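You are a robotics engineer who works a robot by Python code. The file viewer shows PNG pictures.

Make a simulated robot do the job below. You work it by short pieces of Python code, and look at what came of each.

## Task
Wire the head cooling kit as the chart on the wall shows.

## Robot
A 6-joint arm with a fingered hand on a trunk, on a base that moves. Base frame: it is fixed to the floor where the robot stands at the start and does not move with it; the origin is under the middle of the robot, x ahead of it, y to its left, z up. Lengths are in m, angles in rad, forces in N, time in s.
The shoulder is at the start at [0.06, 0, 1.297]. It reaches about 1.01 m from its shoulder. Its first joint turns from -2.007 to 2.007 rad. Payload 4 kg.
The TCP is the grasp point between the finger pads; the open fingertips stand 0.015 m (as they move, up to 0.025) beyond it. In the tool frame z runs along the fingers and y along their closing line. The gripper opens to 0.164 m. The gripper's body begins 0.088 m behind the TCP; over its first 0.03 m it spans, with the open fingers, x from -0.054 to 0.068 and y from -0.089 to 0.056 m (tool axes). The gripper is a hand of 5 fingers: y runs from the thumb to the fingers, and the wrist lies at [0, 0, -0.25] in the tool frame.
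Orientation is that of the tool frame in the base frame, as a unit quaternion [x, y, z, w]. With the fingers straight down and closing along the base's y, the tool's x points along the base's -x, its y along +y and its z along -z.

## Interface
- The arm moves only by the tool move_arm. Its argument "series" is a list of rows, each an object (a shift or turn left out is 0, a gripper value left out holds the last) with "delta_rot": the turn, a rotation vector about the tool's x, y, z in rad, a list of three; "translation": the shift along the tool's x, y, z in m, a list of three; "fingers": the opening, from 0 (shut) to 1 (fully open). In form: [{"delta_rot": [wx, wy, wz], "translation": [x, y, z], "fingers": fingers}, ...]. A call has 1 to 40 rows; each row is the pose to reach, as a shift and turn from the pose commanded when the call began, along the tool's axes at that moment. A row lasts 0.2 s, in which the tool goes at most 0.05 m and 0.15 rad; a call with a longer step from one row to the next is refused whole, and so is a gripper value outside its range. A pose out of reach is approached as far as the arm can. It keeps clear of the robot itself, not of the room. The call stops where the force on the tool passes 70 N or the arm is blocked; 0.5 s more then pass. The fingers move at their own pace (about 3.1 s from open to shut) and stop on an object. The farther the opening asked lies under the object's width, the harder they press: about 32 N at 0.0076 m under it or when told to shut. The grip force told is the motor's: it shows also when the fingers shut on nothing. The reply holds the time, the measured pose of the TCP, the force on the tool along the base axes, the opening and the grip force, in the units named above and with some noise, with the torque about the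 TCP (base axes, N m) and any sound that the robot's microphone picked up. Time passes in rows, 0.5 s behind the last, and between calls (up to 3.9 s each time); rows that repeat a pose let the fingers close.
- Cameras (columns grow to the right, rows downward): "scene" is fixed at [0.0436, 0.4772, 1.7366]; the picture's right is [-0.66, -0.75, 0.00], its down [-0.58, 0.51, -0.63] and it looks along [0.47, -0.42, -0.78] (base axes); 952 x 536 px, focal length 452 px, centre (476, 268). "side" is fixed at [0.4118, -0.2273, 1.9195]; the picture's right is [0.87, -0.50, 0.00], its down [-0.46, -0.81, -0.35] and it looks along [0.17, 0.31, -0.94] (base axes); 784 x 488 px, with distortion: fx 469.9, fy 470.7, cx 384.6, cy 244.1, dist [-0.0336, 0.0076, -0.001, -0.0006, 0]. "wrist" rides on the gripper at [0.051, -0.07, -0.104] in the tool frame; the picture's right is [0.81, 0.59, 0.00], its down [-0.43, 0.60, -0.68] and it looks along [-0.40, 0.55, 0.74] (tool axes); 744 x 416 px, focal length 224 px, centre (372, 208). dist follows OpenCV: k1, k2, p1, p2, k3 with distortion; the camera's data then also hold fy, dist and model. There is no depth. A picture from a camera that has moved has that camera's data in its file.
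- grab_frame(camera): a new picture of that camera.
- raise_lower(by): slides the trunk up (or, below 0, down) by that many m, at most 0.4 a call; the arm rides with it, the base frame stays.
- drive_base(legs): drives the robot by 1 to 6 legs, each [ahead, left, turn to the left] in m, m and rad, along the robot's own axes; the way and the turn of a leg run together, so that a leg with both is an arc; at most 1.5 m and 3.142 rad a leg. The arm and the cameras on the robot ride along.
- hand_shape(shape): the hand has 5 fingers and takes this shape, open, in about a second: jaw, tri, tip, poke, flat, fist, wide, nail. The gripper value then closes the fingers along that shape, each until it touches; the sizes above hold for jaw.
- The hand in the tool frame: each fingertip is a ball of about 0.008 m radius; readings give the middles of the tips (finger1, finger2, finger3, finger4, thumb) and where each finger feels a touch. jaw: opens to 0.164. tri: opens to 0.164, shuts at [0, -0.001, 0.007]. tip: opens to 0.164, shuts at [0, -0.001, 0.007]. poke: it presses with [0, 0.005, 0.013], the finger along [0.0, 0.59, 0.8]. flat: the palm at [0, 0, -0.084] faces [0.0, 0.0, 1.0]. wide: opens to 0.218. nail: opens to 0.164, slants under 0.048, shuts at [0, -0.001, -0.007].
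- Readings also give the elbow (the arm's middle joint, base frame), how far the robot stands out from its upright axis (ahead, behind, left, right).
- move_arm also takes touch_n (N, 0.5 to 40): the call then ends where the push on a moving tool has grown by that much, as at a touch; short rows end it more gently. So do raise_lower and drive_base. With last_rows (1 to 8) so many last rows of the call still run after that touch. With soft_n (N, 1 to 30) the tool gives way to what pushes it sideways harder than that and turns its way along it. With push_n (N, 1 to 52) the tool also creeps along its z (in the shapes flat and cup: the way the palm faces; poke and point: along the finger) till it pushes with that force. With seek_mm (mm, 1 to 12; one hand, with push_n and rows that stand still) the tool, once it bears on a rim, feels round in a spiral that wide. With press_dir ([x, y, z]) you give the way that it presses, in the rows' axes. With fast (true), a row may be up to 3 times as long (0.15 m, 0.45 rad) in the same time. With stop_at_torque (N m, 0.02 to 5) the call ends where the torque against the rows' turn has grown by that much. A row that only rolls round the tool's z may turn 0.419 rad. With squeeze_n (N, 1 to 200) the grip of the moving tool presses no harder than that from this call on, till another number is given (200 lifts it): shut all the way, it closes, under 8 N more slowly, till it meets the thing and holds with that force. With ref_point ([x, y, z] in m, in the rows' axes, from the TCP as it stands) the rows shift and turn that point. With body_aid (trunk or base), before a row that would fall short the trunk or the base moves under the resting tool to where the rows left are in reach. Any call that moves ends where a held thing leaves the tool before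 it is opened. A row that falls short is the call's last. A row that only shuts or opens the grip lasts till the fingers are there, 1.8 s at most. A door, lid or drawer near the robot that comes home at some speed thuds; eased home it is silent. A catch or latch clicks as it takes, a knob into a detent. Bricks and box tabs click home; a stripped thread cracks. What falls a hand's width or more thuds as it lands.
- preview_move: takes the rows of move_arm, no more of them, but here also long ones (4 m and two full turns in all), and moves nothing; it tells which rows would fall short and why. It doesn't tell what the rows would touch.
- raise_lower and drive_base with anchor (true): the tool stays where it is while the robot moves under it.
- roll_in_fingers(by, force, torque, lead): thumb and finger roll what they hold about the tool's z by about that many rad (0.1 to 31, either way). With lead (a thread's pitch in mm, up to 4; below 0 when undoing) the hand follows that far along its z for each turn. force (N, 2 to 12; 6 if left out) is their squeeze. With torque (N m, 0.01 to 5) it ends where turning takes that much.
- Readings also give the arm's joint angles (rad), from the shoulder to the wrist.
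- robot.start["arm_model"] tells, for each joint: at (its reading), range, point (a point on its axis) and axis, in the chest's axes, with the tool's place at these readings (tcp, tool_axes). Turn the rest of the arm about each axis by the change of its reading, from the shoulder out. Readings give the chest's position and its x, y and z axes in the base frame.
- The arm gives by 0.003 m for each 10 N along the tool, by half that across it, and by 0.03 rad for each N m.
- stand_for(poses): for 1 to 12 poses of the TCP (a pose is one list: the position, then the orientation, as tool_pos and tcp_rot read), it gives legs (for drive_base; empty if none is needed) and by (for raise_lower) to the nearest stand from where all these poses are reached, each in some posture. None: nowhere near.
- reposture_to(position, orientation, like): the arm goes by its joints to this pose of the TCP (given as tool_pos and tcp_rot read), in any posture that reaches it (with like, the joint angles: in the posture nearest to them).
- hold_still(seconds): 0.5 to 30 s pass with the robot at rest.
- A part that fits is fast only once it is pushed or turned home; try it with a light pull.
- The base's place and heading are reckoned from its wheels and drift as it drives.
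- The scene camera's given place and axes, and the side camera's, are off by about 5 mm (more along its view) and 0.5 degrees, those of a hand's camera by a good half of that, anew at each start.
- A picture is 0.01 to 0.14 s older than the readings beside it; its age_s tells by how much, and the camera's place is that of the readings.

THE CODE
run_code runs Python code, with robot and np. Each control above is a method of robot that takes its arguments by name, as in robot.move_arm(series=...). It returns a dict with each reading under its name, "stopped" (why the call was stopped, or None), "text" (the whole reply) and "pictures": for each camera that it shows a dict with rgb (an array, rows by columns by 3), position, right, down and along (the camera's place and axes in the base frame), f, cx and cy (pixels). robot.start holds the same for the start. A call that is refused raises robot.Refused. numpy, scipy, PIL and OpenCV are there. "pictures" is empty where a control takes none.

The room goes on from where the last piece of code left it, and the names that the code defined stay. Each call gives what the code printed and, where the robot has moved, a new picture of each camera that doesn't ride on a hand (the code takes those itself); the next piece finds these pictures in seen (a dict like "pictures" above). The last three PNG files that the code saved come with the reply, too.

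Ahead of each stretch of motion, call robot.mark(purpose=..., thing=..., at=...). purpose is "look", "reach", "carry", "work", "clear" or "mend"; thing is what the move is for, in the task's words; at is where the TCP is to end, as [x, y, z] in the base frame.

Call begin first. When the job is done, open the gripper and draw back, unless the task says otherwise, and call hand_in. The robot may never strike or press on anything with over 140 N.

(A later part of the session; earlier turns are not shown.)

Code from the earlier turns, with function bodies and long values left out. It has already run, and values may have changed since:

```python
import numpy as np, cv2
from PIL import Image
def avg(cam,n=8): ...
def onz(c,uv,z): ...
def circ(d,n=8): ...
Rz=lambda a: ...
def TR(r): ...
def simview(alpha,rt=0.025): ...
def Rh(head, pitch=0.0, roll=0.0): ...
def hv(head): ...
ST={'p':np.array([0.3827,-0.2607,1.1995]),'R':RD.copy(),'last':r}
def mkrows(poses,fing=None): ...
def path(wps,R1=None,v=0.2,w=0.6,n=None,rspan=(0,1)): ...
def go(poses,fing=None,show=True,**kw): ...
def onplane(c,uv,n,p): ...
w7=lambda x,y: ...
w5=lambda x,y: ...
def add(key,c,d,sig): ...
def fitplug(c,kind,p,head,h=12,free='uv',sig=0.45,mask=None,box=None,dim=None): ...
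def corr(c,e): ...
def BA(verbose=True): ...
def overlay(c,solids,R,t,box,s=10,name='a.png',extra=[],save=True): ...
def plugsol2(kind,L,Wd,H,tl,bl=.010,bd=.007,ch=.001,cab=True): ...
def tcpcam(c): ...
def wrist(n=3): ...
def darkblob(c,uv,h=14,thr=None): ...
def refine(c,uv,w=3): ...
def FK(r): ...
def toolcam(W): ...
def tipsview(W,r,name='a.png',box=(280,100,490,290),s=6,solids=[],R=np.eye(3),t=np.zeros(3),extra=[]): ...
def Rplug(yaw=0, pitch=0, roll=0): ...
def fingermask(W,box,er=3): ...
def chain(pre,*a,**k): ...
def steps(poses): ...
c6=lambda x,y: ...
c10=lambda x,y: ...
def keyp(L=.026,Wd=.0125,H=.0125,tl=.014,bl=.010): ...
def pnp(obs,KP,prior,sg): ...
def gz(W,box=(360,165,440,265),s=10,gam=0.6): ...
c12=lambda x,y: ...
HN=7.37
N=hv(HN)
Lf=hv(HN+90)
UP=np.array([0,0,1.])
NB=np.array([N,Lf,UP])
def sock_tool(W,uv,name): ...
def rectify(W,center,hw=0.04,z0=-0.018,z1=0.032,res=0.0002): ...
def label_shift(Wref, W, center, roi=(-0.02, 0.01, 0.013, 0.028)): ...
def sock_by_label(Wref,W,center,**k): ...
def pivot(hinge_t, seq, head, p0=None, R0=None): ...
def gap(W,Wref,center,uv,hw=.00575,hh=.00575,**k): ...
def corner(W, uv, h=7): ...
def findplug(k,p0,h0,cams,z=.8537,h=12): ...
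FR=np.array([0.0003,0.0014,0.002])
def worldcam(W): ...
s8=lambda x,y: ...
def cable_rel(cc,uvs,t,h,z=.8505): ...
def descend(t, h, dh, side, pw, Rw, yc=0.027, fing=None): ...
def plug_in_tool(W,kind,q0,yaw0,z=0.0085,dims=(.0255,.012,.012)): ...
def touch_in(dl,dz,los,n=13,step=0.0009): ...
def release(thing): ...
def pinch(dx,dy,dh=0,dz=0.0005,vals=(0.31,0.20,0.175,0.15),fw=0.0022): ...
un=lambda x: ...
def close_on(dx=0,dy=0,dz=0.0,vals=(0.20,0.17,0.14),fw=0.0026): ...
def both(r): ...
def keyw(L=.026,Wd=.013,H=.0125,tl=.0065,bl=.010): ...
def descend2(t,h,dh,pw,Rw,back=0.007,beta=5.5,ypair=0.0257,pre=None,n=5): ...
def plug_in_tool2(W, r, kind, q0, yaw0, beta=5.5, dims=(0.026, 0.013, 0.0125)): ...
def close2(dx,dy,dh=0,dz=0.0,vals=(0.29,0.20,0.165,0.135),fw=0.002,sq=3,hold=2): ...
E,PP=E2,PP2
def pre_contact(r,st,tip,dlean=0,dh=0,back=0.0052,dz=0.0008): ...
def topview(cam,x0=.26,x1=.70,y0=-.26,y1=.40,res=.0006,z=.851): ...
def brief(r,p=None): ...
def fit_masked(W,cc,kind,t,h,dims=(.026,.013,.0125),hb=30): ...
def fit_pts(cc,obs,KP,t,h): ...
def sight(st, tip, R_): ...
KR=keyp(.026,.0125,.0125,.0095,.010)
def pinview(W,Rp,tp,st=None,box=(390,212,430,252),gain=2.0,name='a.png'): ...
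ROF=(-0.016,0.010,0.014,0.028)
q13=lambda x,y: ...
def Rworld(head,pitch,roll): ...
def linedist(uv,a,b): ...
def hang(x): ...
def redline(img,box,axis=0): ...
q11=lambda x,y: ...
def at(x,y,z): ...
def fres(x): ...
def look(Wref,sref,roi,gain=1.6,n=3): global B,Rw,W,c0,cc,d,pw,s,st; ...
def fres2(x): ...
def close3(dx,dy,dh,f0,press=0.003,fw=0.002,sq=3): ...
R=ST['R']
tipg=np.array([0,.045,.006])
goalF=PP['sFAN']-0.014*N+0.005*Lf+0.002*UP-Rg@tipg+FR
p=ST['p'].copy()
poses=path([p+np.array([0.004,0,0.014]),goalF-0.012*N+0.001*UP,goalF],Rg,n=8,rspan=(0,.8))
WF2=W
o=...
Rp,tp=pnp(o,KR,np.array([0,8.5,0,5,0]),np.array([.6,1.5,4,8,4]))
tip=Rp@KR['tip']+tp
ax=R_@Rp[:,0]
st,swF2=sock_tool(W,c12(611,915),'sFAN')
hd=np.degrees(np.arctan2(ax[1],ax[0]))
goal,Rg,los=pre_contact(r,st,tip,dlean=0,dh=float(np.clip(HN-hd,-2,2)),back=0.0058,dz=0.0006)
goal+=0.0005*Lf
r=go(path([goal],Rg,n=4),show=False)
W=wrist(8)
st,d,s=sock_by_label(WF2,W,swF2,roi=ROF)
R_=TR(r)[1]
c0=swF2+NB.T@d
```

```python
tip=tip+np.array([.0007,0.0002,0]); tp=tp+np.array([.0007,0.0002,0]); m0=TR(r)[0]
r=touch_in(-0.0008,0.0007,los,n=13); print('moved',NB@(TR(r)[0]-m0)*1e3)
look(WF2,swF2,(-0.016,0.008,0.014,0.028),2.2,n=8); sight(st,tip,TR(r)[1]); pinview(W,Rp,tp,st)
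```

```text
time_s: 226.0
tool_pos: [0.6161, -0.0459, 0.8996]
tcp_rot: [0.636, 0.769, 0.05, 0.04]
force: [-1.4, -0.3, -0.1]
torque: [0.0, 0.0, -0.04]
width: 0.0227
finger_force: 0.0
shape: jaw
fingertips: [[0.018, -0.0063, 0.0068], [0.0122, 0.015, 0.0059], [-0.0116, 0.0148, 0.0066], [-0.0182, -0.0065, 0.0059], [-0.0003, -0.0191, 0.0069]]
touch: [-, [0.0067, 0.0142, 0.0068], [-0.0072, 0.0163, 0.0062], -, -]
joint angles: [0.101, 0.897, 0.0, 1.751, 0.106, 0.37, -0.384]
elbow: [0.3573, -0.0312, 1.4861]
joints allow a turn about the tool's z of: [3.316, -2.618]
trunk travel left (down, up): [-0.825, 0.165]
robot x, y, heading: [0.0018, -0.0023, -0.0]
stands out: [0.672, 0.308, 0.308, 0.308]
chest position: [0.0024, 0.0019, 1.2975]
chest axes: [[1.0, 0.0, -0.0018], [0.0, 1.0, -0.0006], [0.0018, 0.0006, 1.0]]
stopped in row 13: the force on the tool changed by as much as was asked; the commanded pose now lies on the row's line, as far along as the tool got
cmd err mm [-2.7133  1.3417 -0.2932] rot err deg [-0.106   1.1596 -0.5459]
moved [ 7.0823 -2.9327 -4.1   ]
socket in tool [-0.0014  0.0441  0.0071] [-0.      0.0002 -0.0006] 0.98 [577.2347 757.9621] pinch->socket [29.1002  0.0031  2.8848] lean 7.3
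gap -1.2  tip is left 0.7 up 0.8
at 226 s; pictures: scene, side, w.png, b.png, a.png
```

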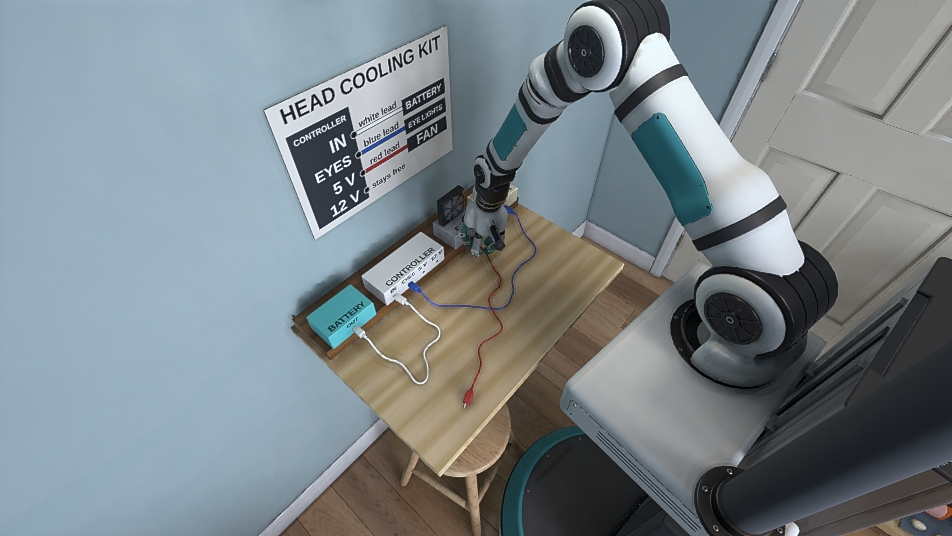

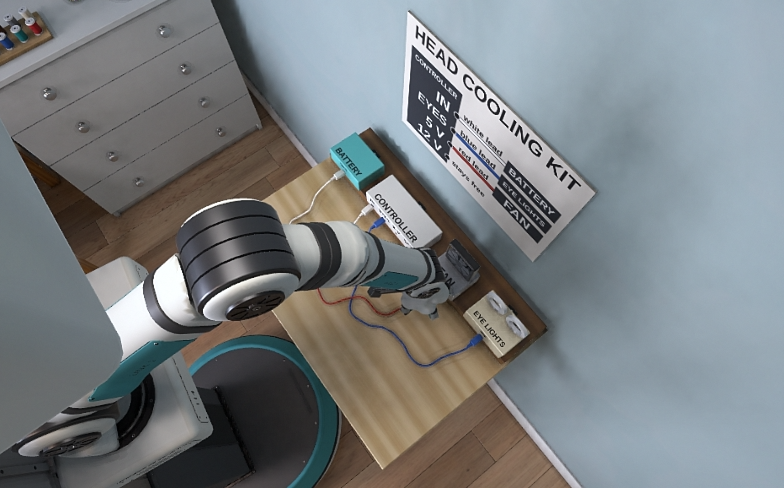

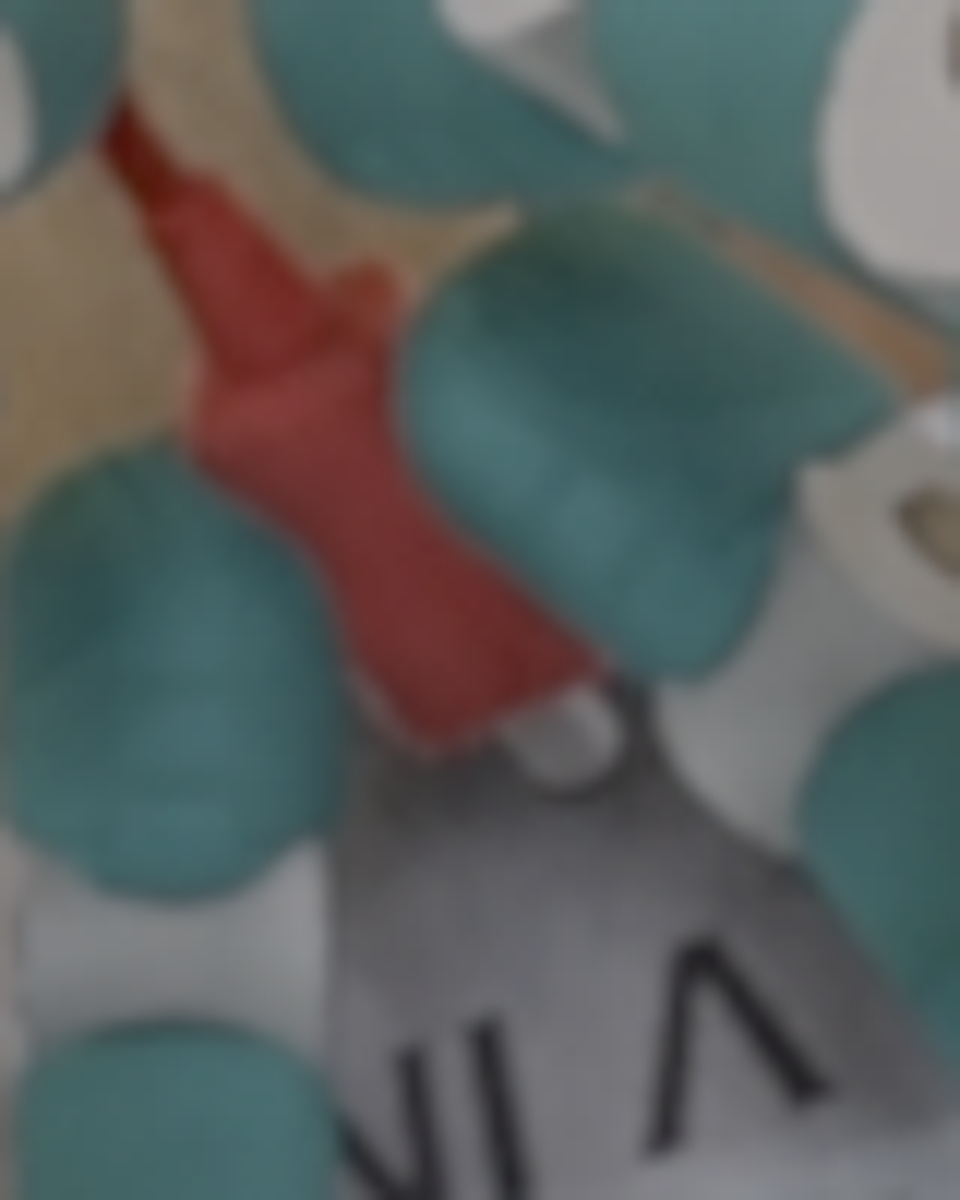

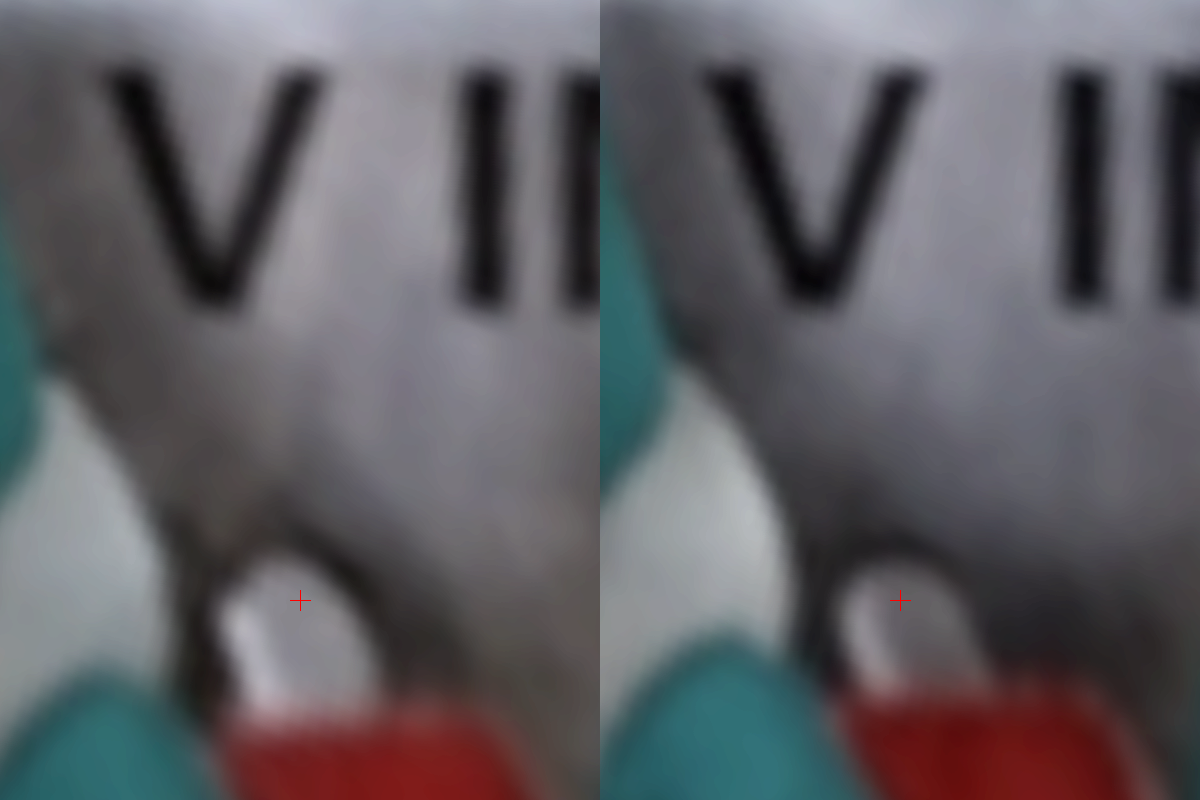

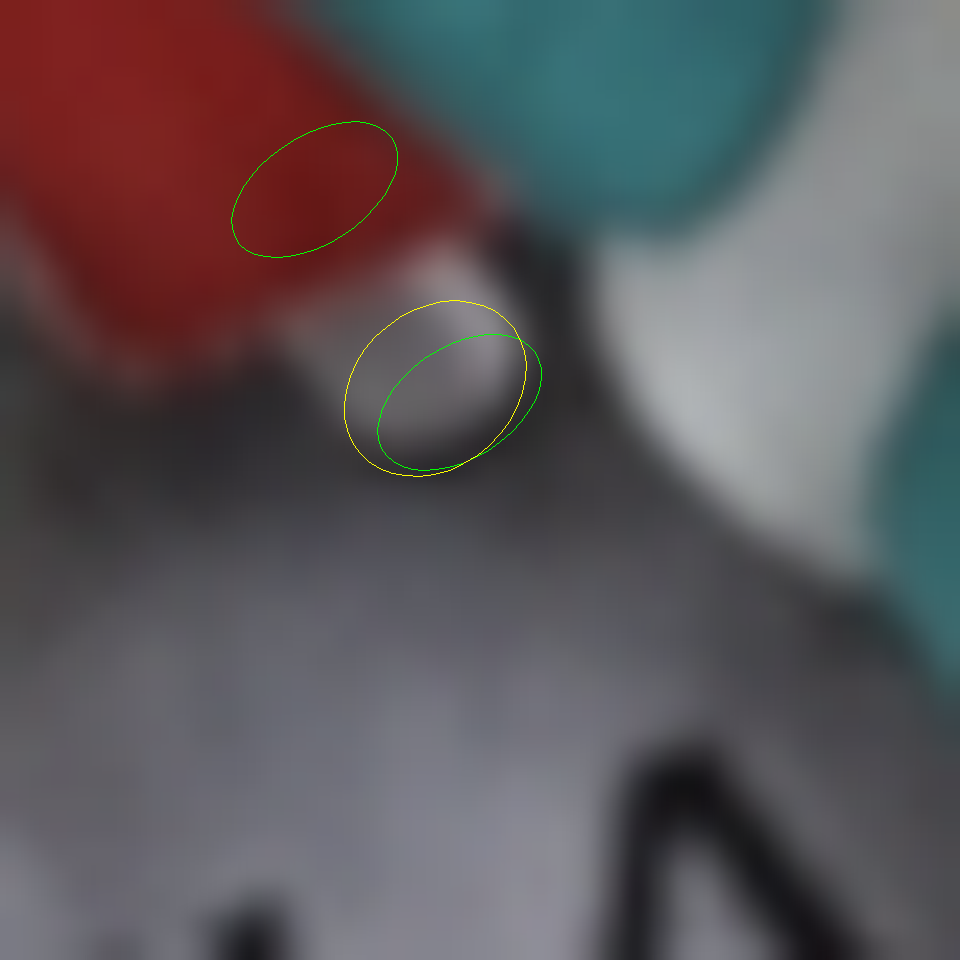

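```python
Hg=np.array([0,.0145,.007]); robot.mark(purpose='work',thing='red plug into the FAN',at=(ST['p']+0.011*N+0.005*UP).tolist())
m0=TR(r)[0]
poses=pivot(Hg,[(1.0,0.5,0.3),(1.7,1.7,1),(2.3,3.2,2),(2.8,4.7,3),(3.3,6.1,3.8),(3.9,7.3,4.5),(4.6,8.3,5.2),(5.4,8.9,5.8)],HN)
r=go(poses,touch_n=14,show=False); brief(r); print('moved',NB@(TR(r)[0]-m0)*1e3,r['torque'],r['width'],r['finger_force']); look(WF2,swF2,(-0.016,0.005,0.014,0.028),2.2,n=4)
```

```text
None | heard None | F [-5.3 -1.2 -2.8] | tips [[0.0122, 0.015, 0.0059], [-0.0116, 0.0148, 0.0066]] | touch [None, [0.0072, 0.0147, 0.0066], [-0.0067, 0.0142, 0.0071], None, None] | pos [0.6195, -0.0454, 0.9051]
moved [3.436  0.0597 5.5   ] [-0.05, 0.22, -0.05] 0.023 0.1
socket in tool [-0.0019  0.0395  0.016 ] [ 0.     -0.0002 -0.0004] 0.97 [517.5046 614.41  ] pinch->socket [26.284  -0.4857 -4.0637] lean 12.8
at 228 s; pictures: scene, side, w.png, b.png
```

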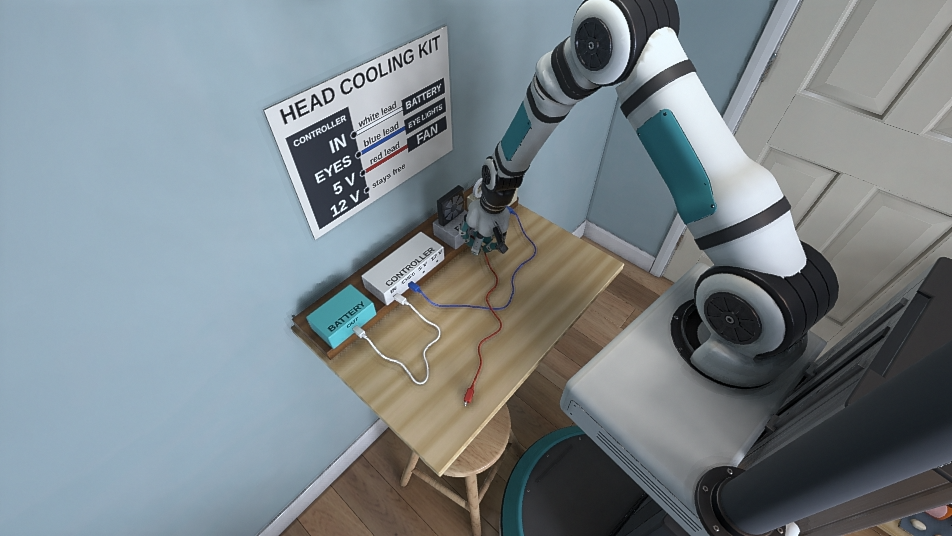

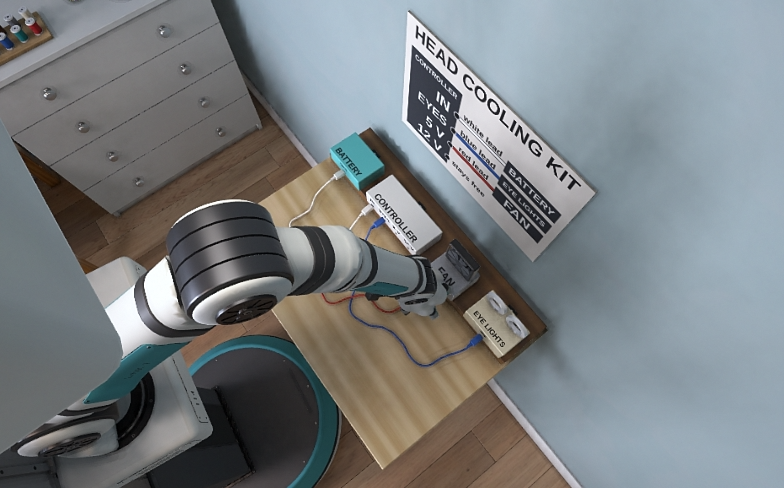

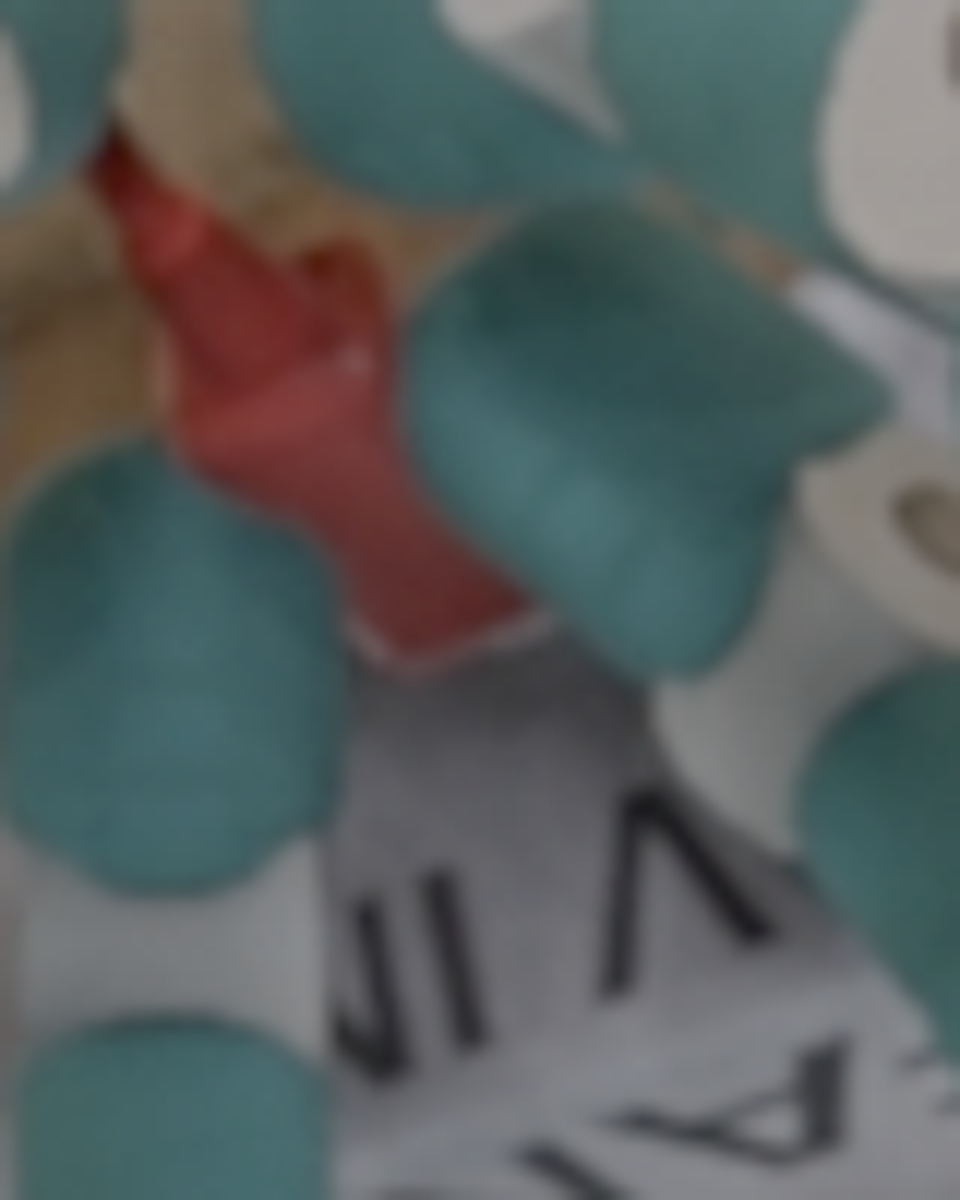

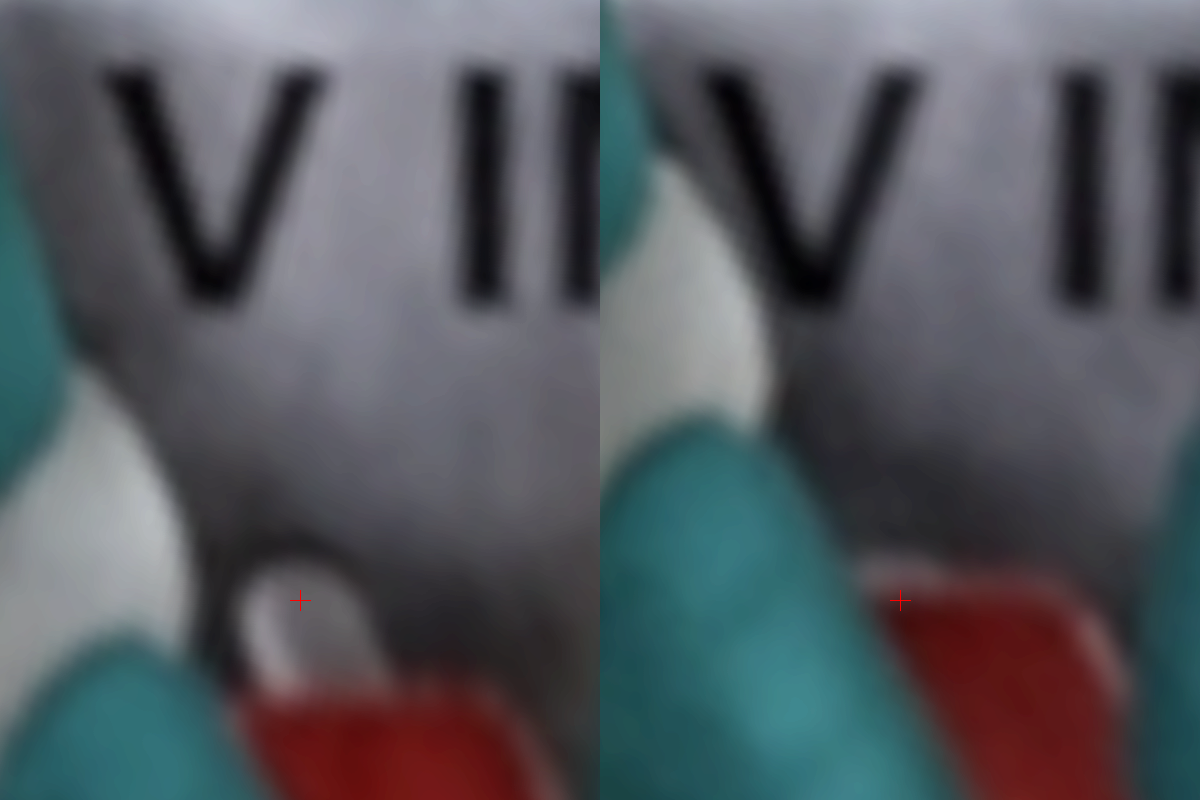

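```python
m0=TR(r)[0]
poses=pivot(Hg,[(1.3,0.5,0.8),(2.8,0.7,1.6),(4.4,0.6,2.4),(6,0.4,3.2),(7.6,0.2,3.9),(9.2,0.1,4.4),(10.6,0,4.7),(11.8,0,4.9)],HN)
r=go(poses,touch_n=15,show=False); brief(r); print('moved',NB@(TR(r)[0]-m0)*1e3,r['torque'],NB@(TR(r)[0]-poses[-1][0])*1e3); look(WF2,swF2,(-0.016,0.003,0.014,0.028),2.2,n=4)
```

```text
None | heard snap | F [-14.9  -1.7  -2.3] | tips [[0.0119, 0.0142, 0.0065], [-0.0123, 0.0125, 0.0063]] | touch [None, [0.0075, 0.0145, 0.0062], [-0.0064, 0.0139, 0.0069], None, None] | pos [0.6263, -0.045, 0.9037]
moved [ 6.7951 -0.4756 -1.4   ] [0.04, 0.02, -0.19] [-6.2889 -0.4159 -1.8806]
socket in tool [-0.001   0.0318  0.0156] [-0.      0.0002 -0.0004] 0.92 [466.2652 539.2138] pinch->socket [20.4034  0.4334 -3.2131] lean 17.6
at 235 s; pictures: scene, side, w.png, b.png
```

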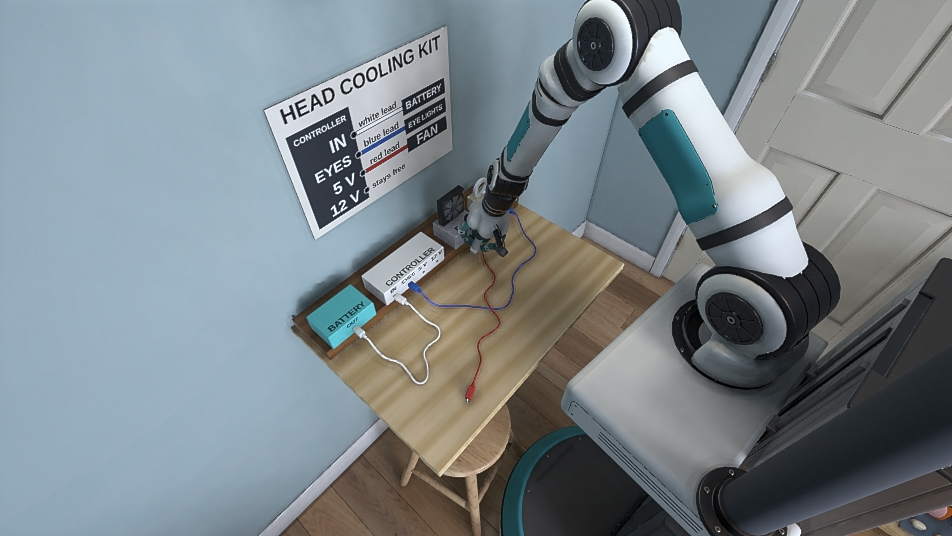

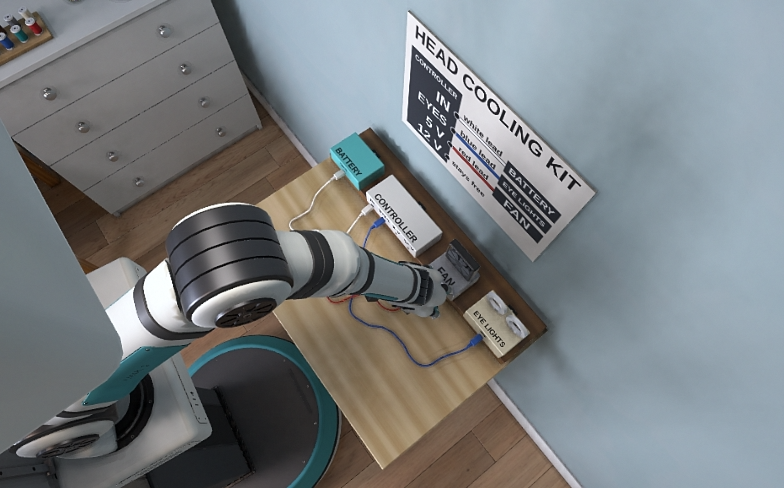

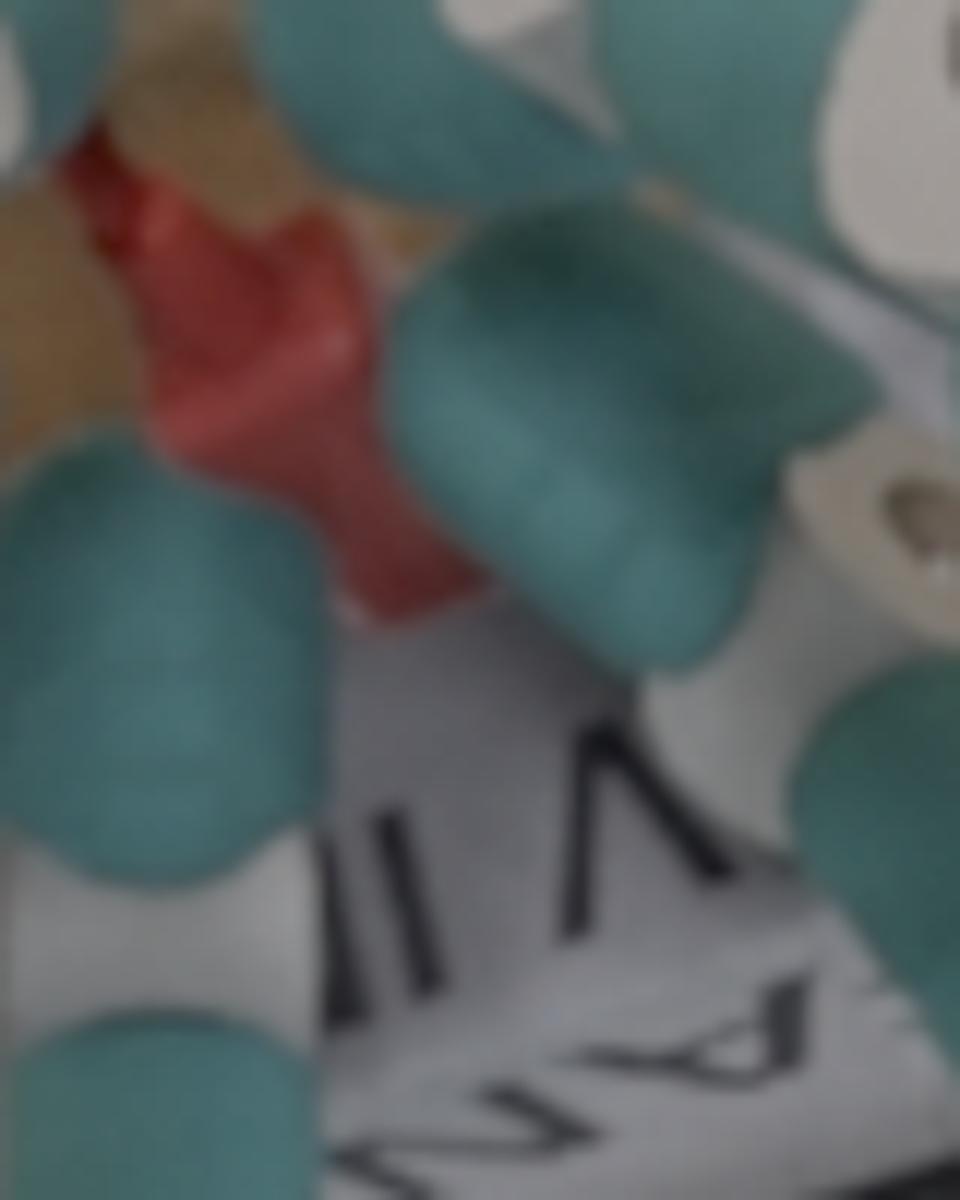

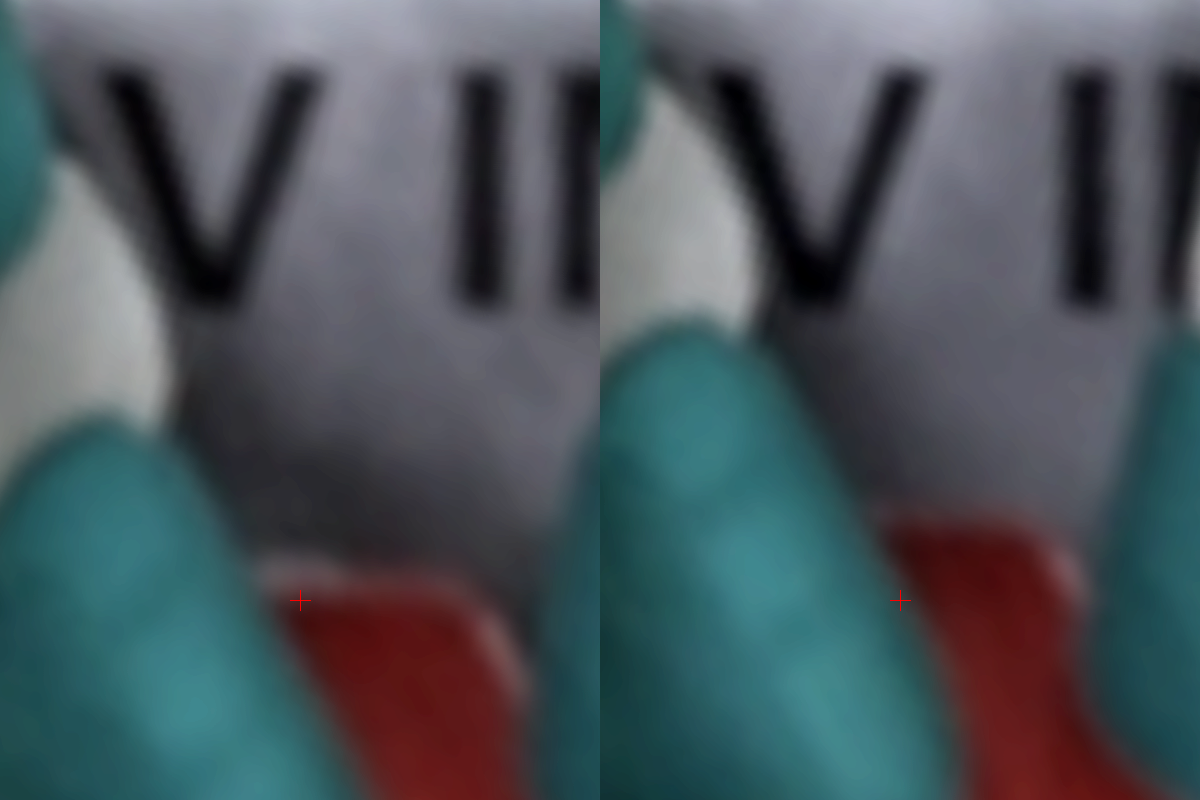

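```python
robot.mark(purpose='work',thing='red plug in the FAN: light pull',at=(ST['p']-0.016*N-0.002*UP).tolist())
r=go(pivot(Hg,[(-3.5,-0.5,0),(-8,-1.2,0),(-12.5,-1.8,0),(-15,-2.2,0),(-16.3,-2.2,0)],HN),show=False); brief(r); look(WF2,swF2,(-0.016,0.003,0.014,0.028),2.2,n=4); Image.open('b.png').save('c.png')
S=corr(avg('scene',8),E['S']); D=corr(avg('side',8),E['D']); topview(S).save('a.png')
p0=onz(S,(470,393),.8537); print(p0)
tL,hL=findplug('red',p0,120,[S],h=14)
```

```text
None | heard None | F [ 4.5 -1.4 -1.7] | tips [[0.0124, 0.0215, 0.0075], [-0.0121, 0.0207, 0.0078]] | touch [None, [0.0069, 0.0215, 0.0084], [-0.007, 0.0225, 0.008], None, None] | pos [0.6175, -0.0464, 0.9026]
socket in tool [-0.001   0.0397  0.0175] [ 0.     -0.0004 -0.0002] 0.93 [529.0872 593.6937] pinch->socket [20.7753  0.0861 -3.4367] lean 18.4
[0.35   0.2207 0.8537]
red [0.3496 0.2211 0.8537] head 120.05551784497351 from face 0.274480236219647
at 236 s; pictures: scene, side, c.png, a.png, b.png
```

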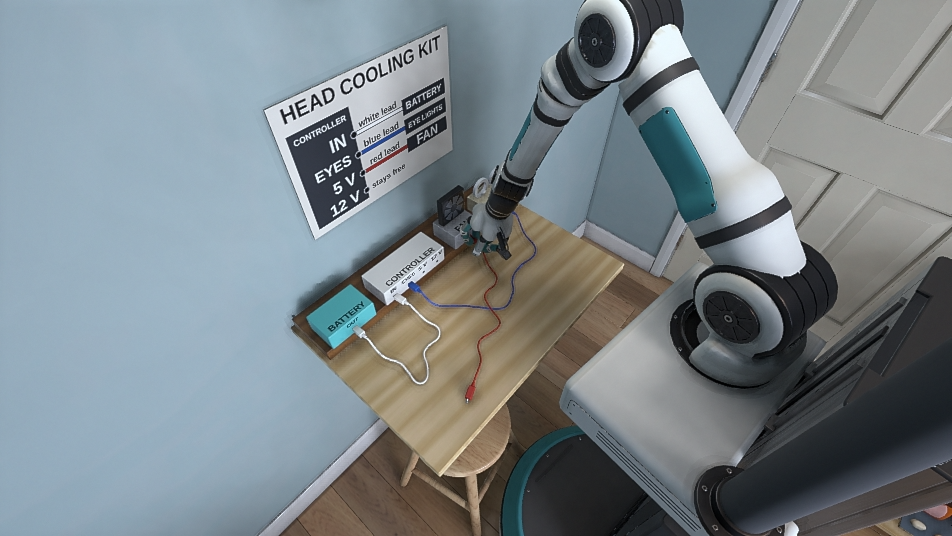

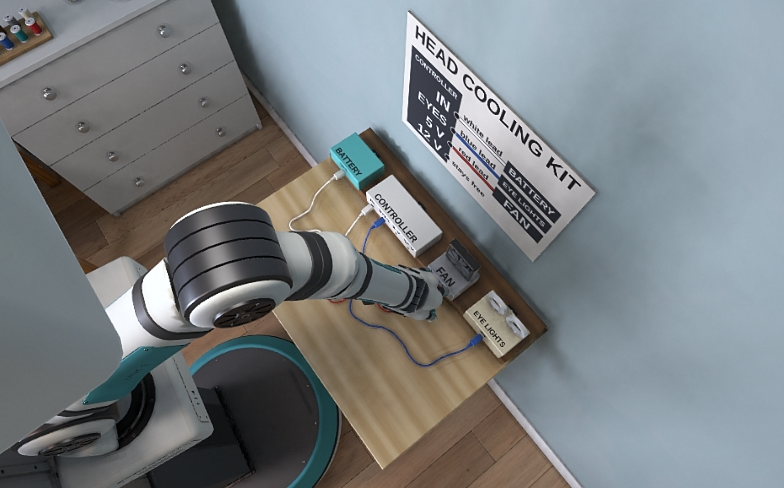

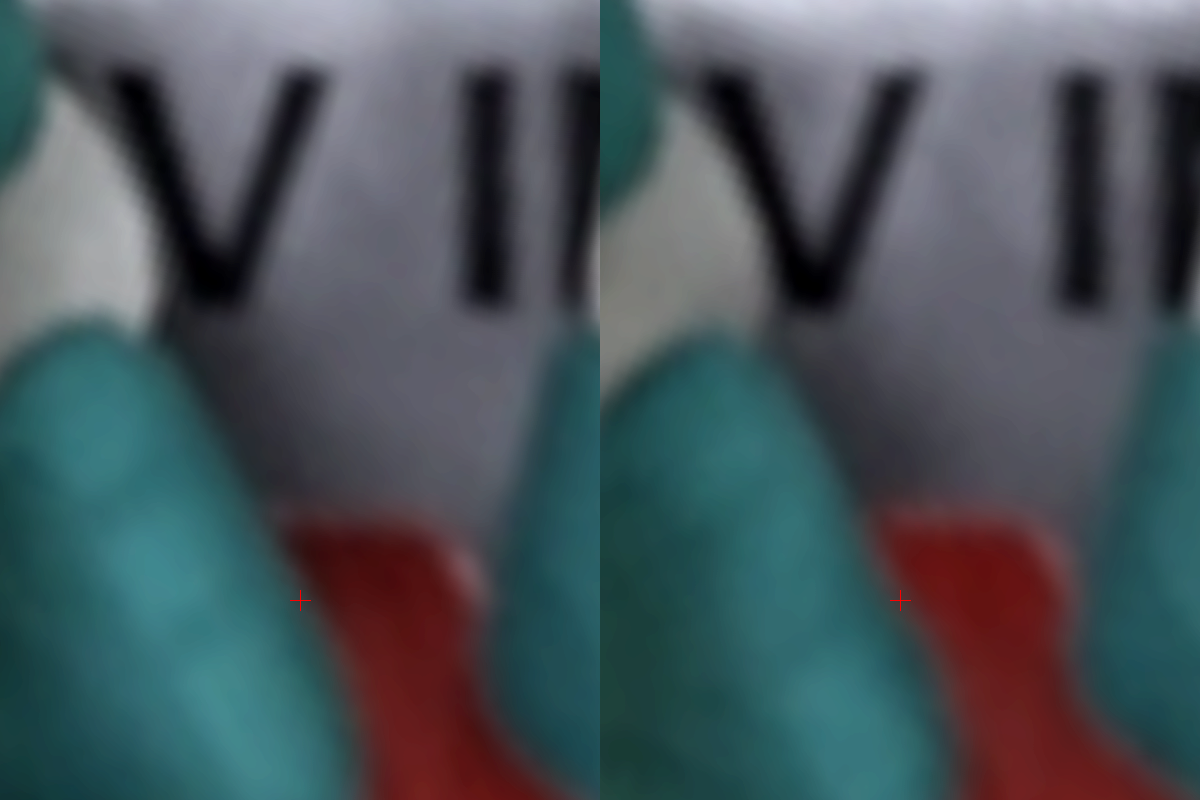

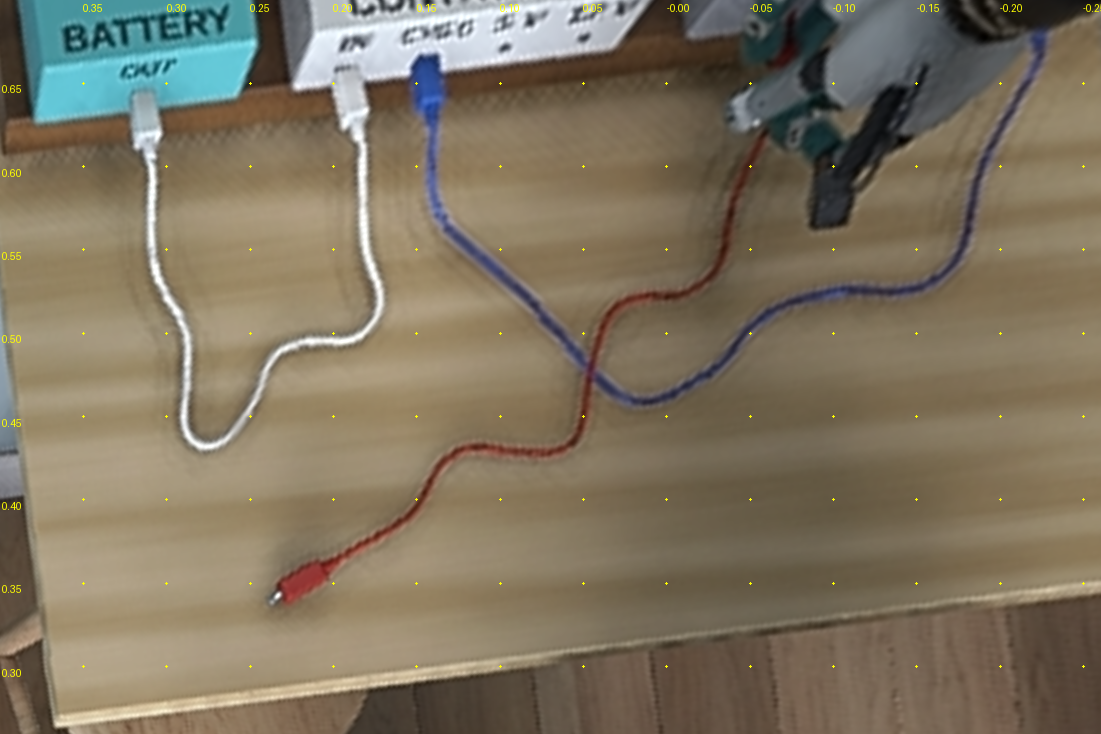

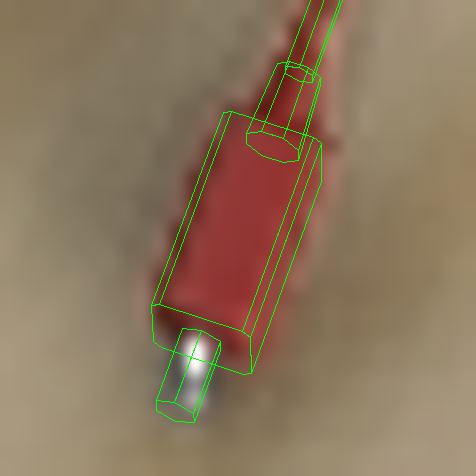

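```python
up1=release('red plug in the FAN')
Wchk=wrist(4); Image.fromarray((255*(Wchk['rgb']/255.)**.7).astype(np.uint8)).crop((280,100,490,310)).resize((840,840),Image.BICUBIC).save('c.png')
S=corr(avg('scene',4),E['S']); tL,hL=findplug('red',tL,hL,[S],h=14)
Rc=Rh(hL+4,-5.5); hov=tL-0.0265*hv(hL+4)+FR; hov[2]=0.885
robot.mark(purpose='reach',thing='left red plug',at=hov.tolist())
poses=path([up1-0.045*N+0.015*Lf+0.012*UP,np.array([0.46,0.095,0.94]),hov+np.array([0.016,-0.018,0.02]),hov],Rc,n=22,rspan=(0.11,0.96)); print(steps(poses))
pv=robot.preview_move(series=mkrows(poses)); print(pv['text'][:100])
r=go(poses,show=False); brief(r)
W=wrist(4); cc,pw,Rw=worldcam(W); t,h=findplug('red',tL,hL,[cc],h=26); tipsview(W,r); print(pw)
```

```text
None None [-0.8, -0.6, -0.5]
red [0.3496 0.2211 0.8537] head 120.03910936169977 from face 0.2744777773144587
(np.float64(0.025001436006978548), np.float64(0.14277053337668136))
every row is in reach
fingertips at the last pose, as now bent (base frame): [[0.347, 0.174, 0.879],
None | heard None | F [0.2 0.4 0. ] | tips [[0.0183, 0.0237, 0.0079], [-0.0184, 0.0247, 0.0077]] | touch None | pos [0.3634, 0.2003, 0.8854]
red [0.3514 0.2196 0.8537] head 121.09199077400808 from face 0.2729143500995965
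[0.3651 0.1993 0.8839]
at 243 s; pictures: scene, side, c.png, b.png, a.png
```

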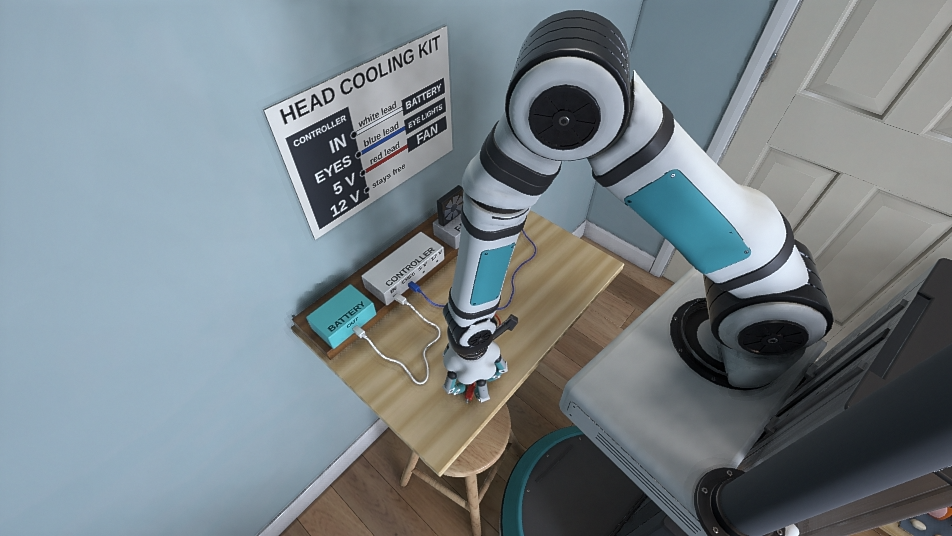

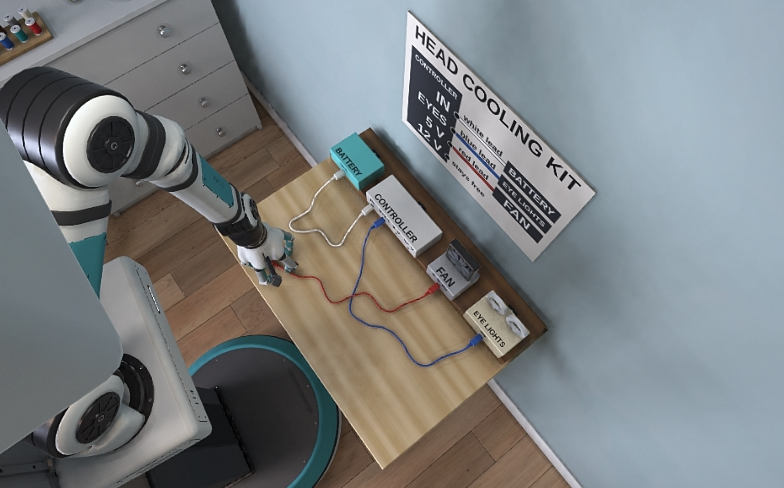

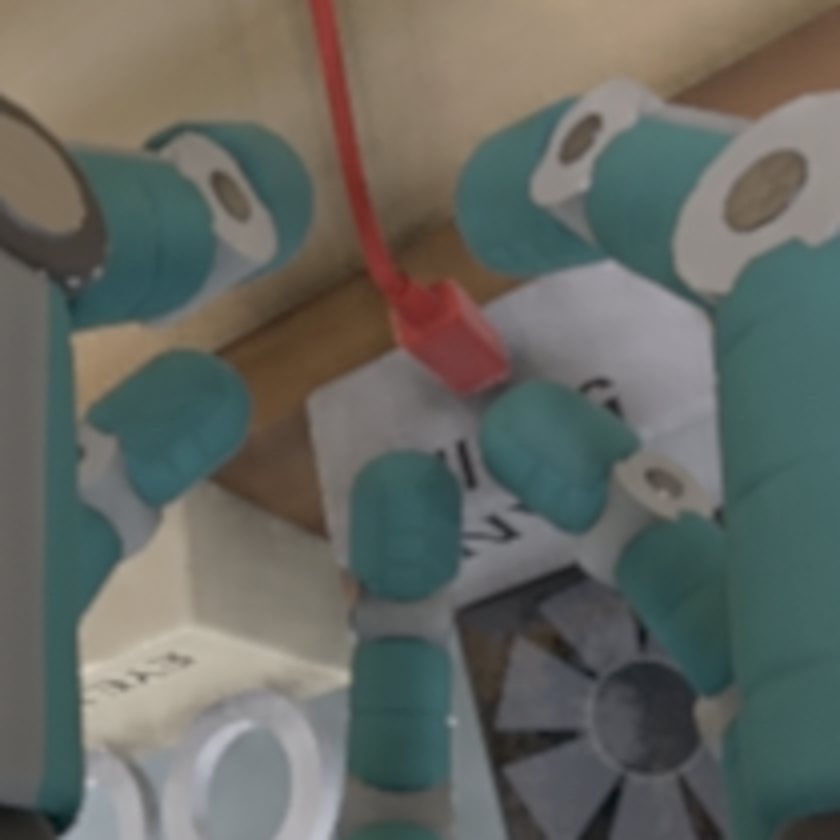

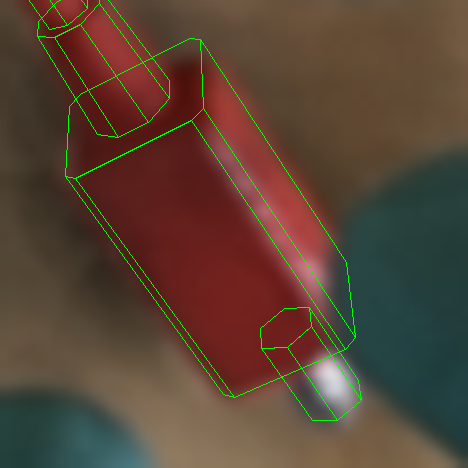

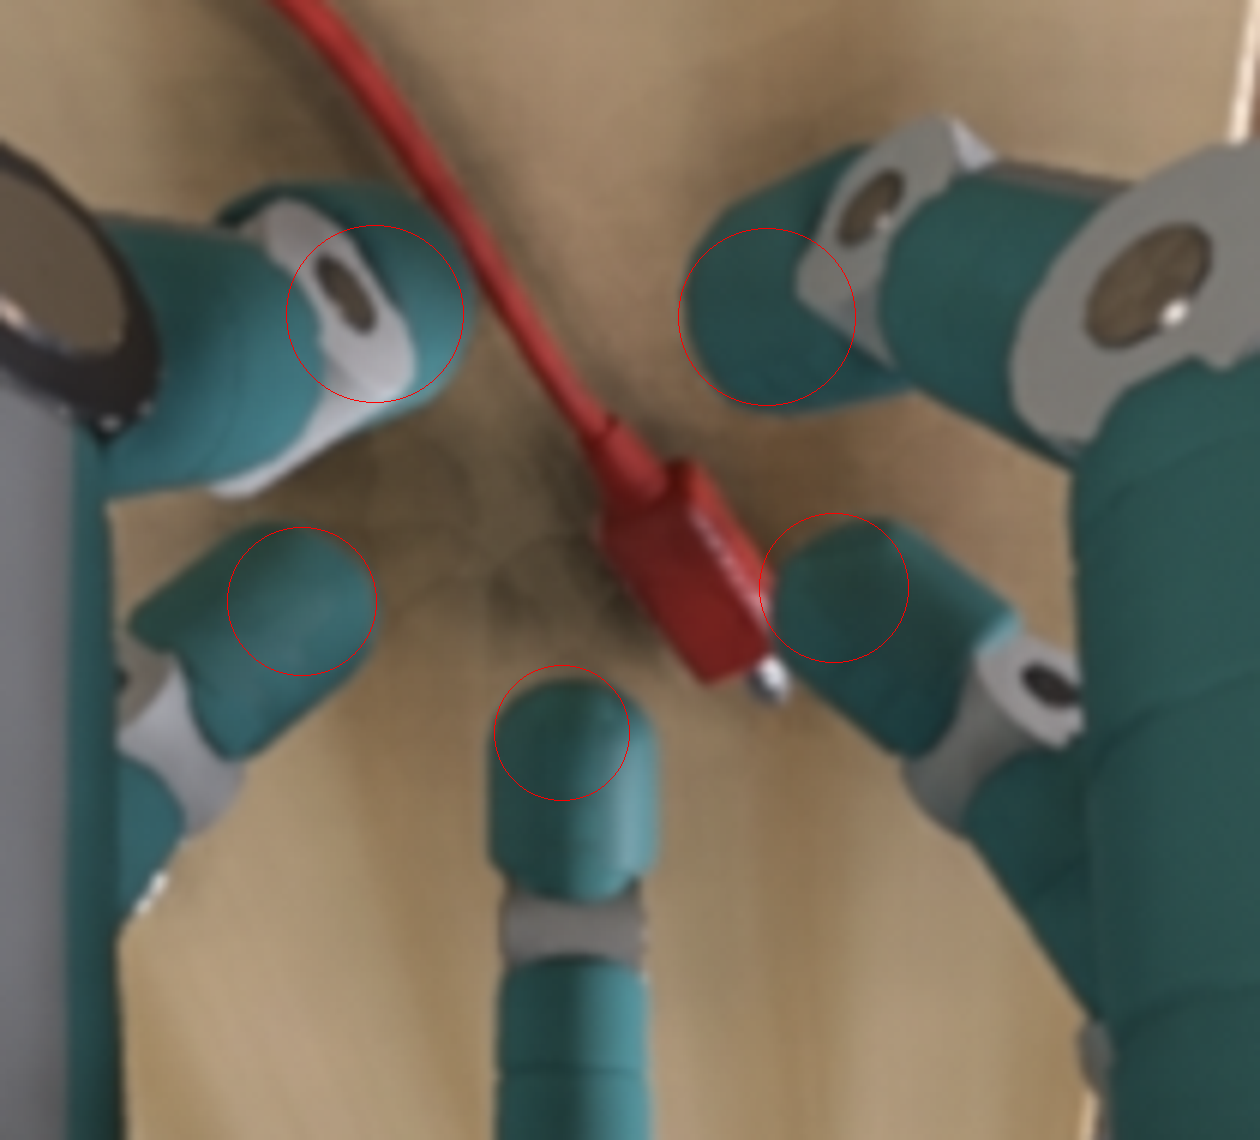

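```python
poses,T=descend2(t,h,4,pw,Rw,back=0.008,n=4)
a=poses[3][0]; Rc=poses[-1][1]; poses=path([a+0.009*UP,a+0.004*UP],Rc,n=4,rspan=(0,.7))+[(a+(0.003-0.001*i)*UP,Rc) for i in range(11)]
print(a); r=go(poses,touch_n=2.0,show=False); brief(r)
W=wrist(6); cc,pw,Rw=worldcam(W); print(pw); u=plug_in_tool2(W,r,'red',np.array([0,.026]),-4,dims=(.026,.0125,.0125))
```

```text
[0.3662 0.1984 0.8695]
stopped in row 12: the force on the tool changed by as much as was asked; the commanded pose now lies on the row's line, as far along as the tool got | heard None | F [-1.  -0.1  0.2] | tips [[0.0185, 0.0257, 0.0067], [-0.0184, 0.0247, 0.0077]] | touch None | pos [0.3664, 0.1968, 0.8682]
[0.3665 0.1974 0.8687]
plug in tool [0.001  0.0268 0.0086] yaw -3.738040835086336
at 246 s; pictures: scene, side, a.png
```

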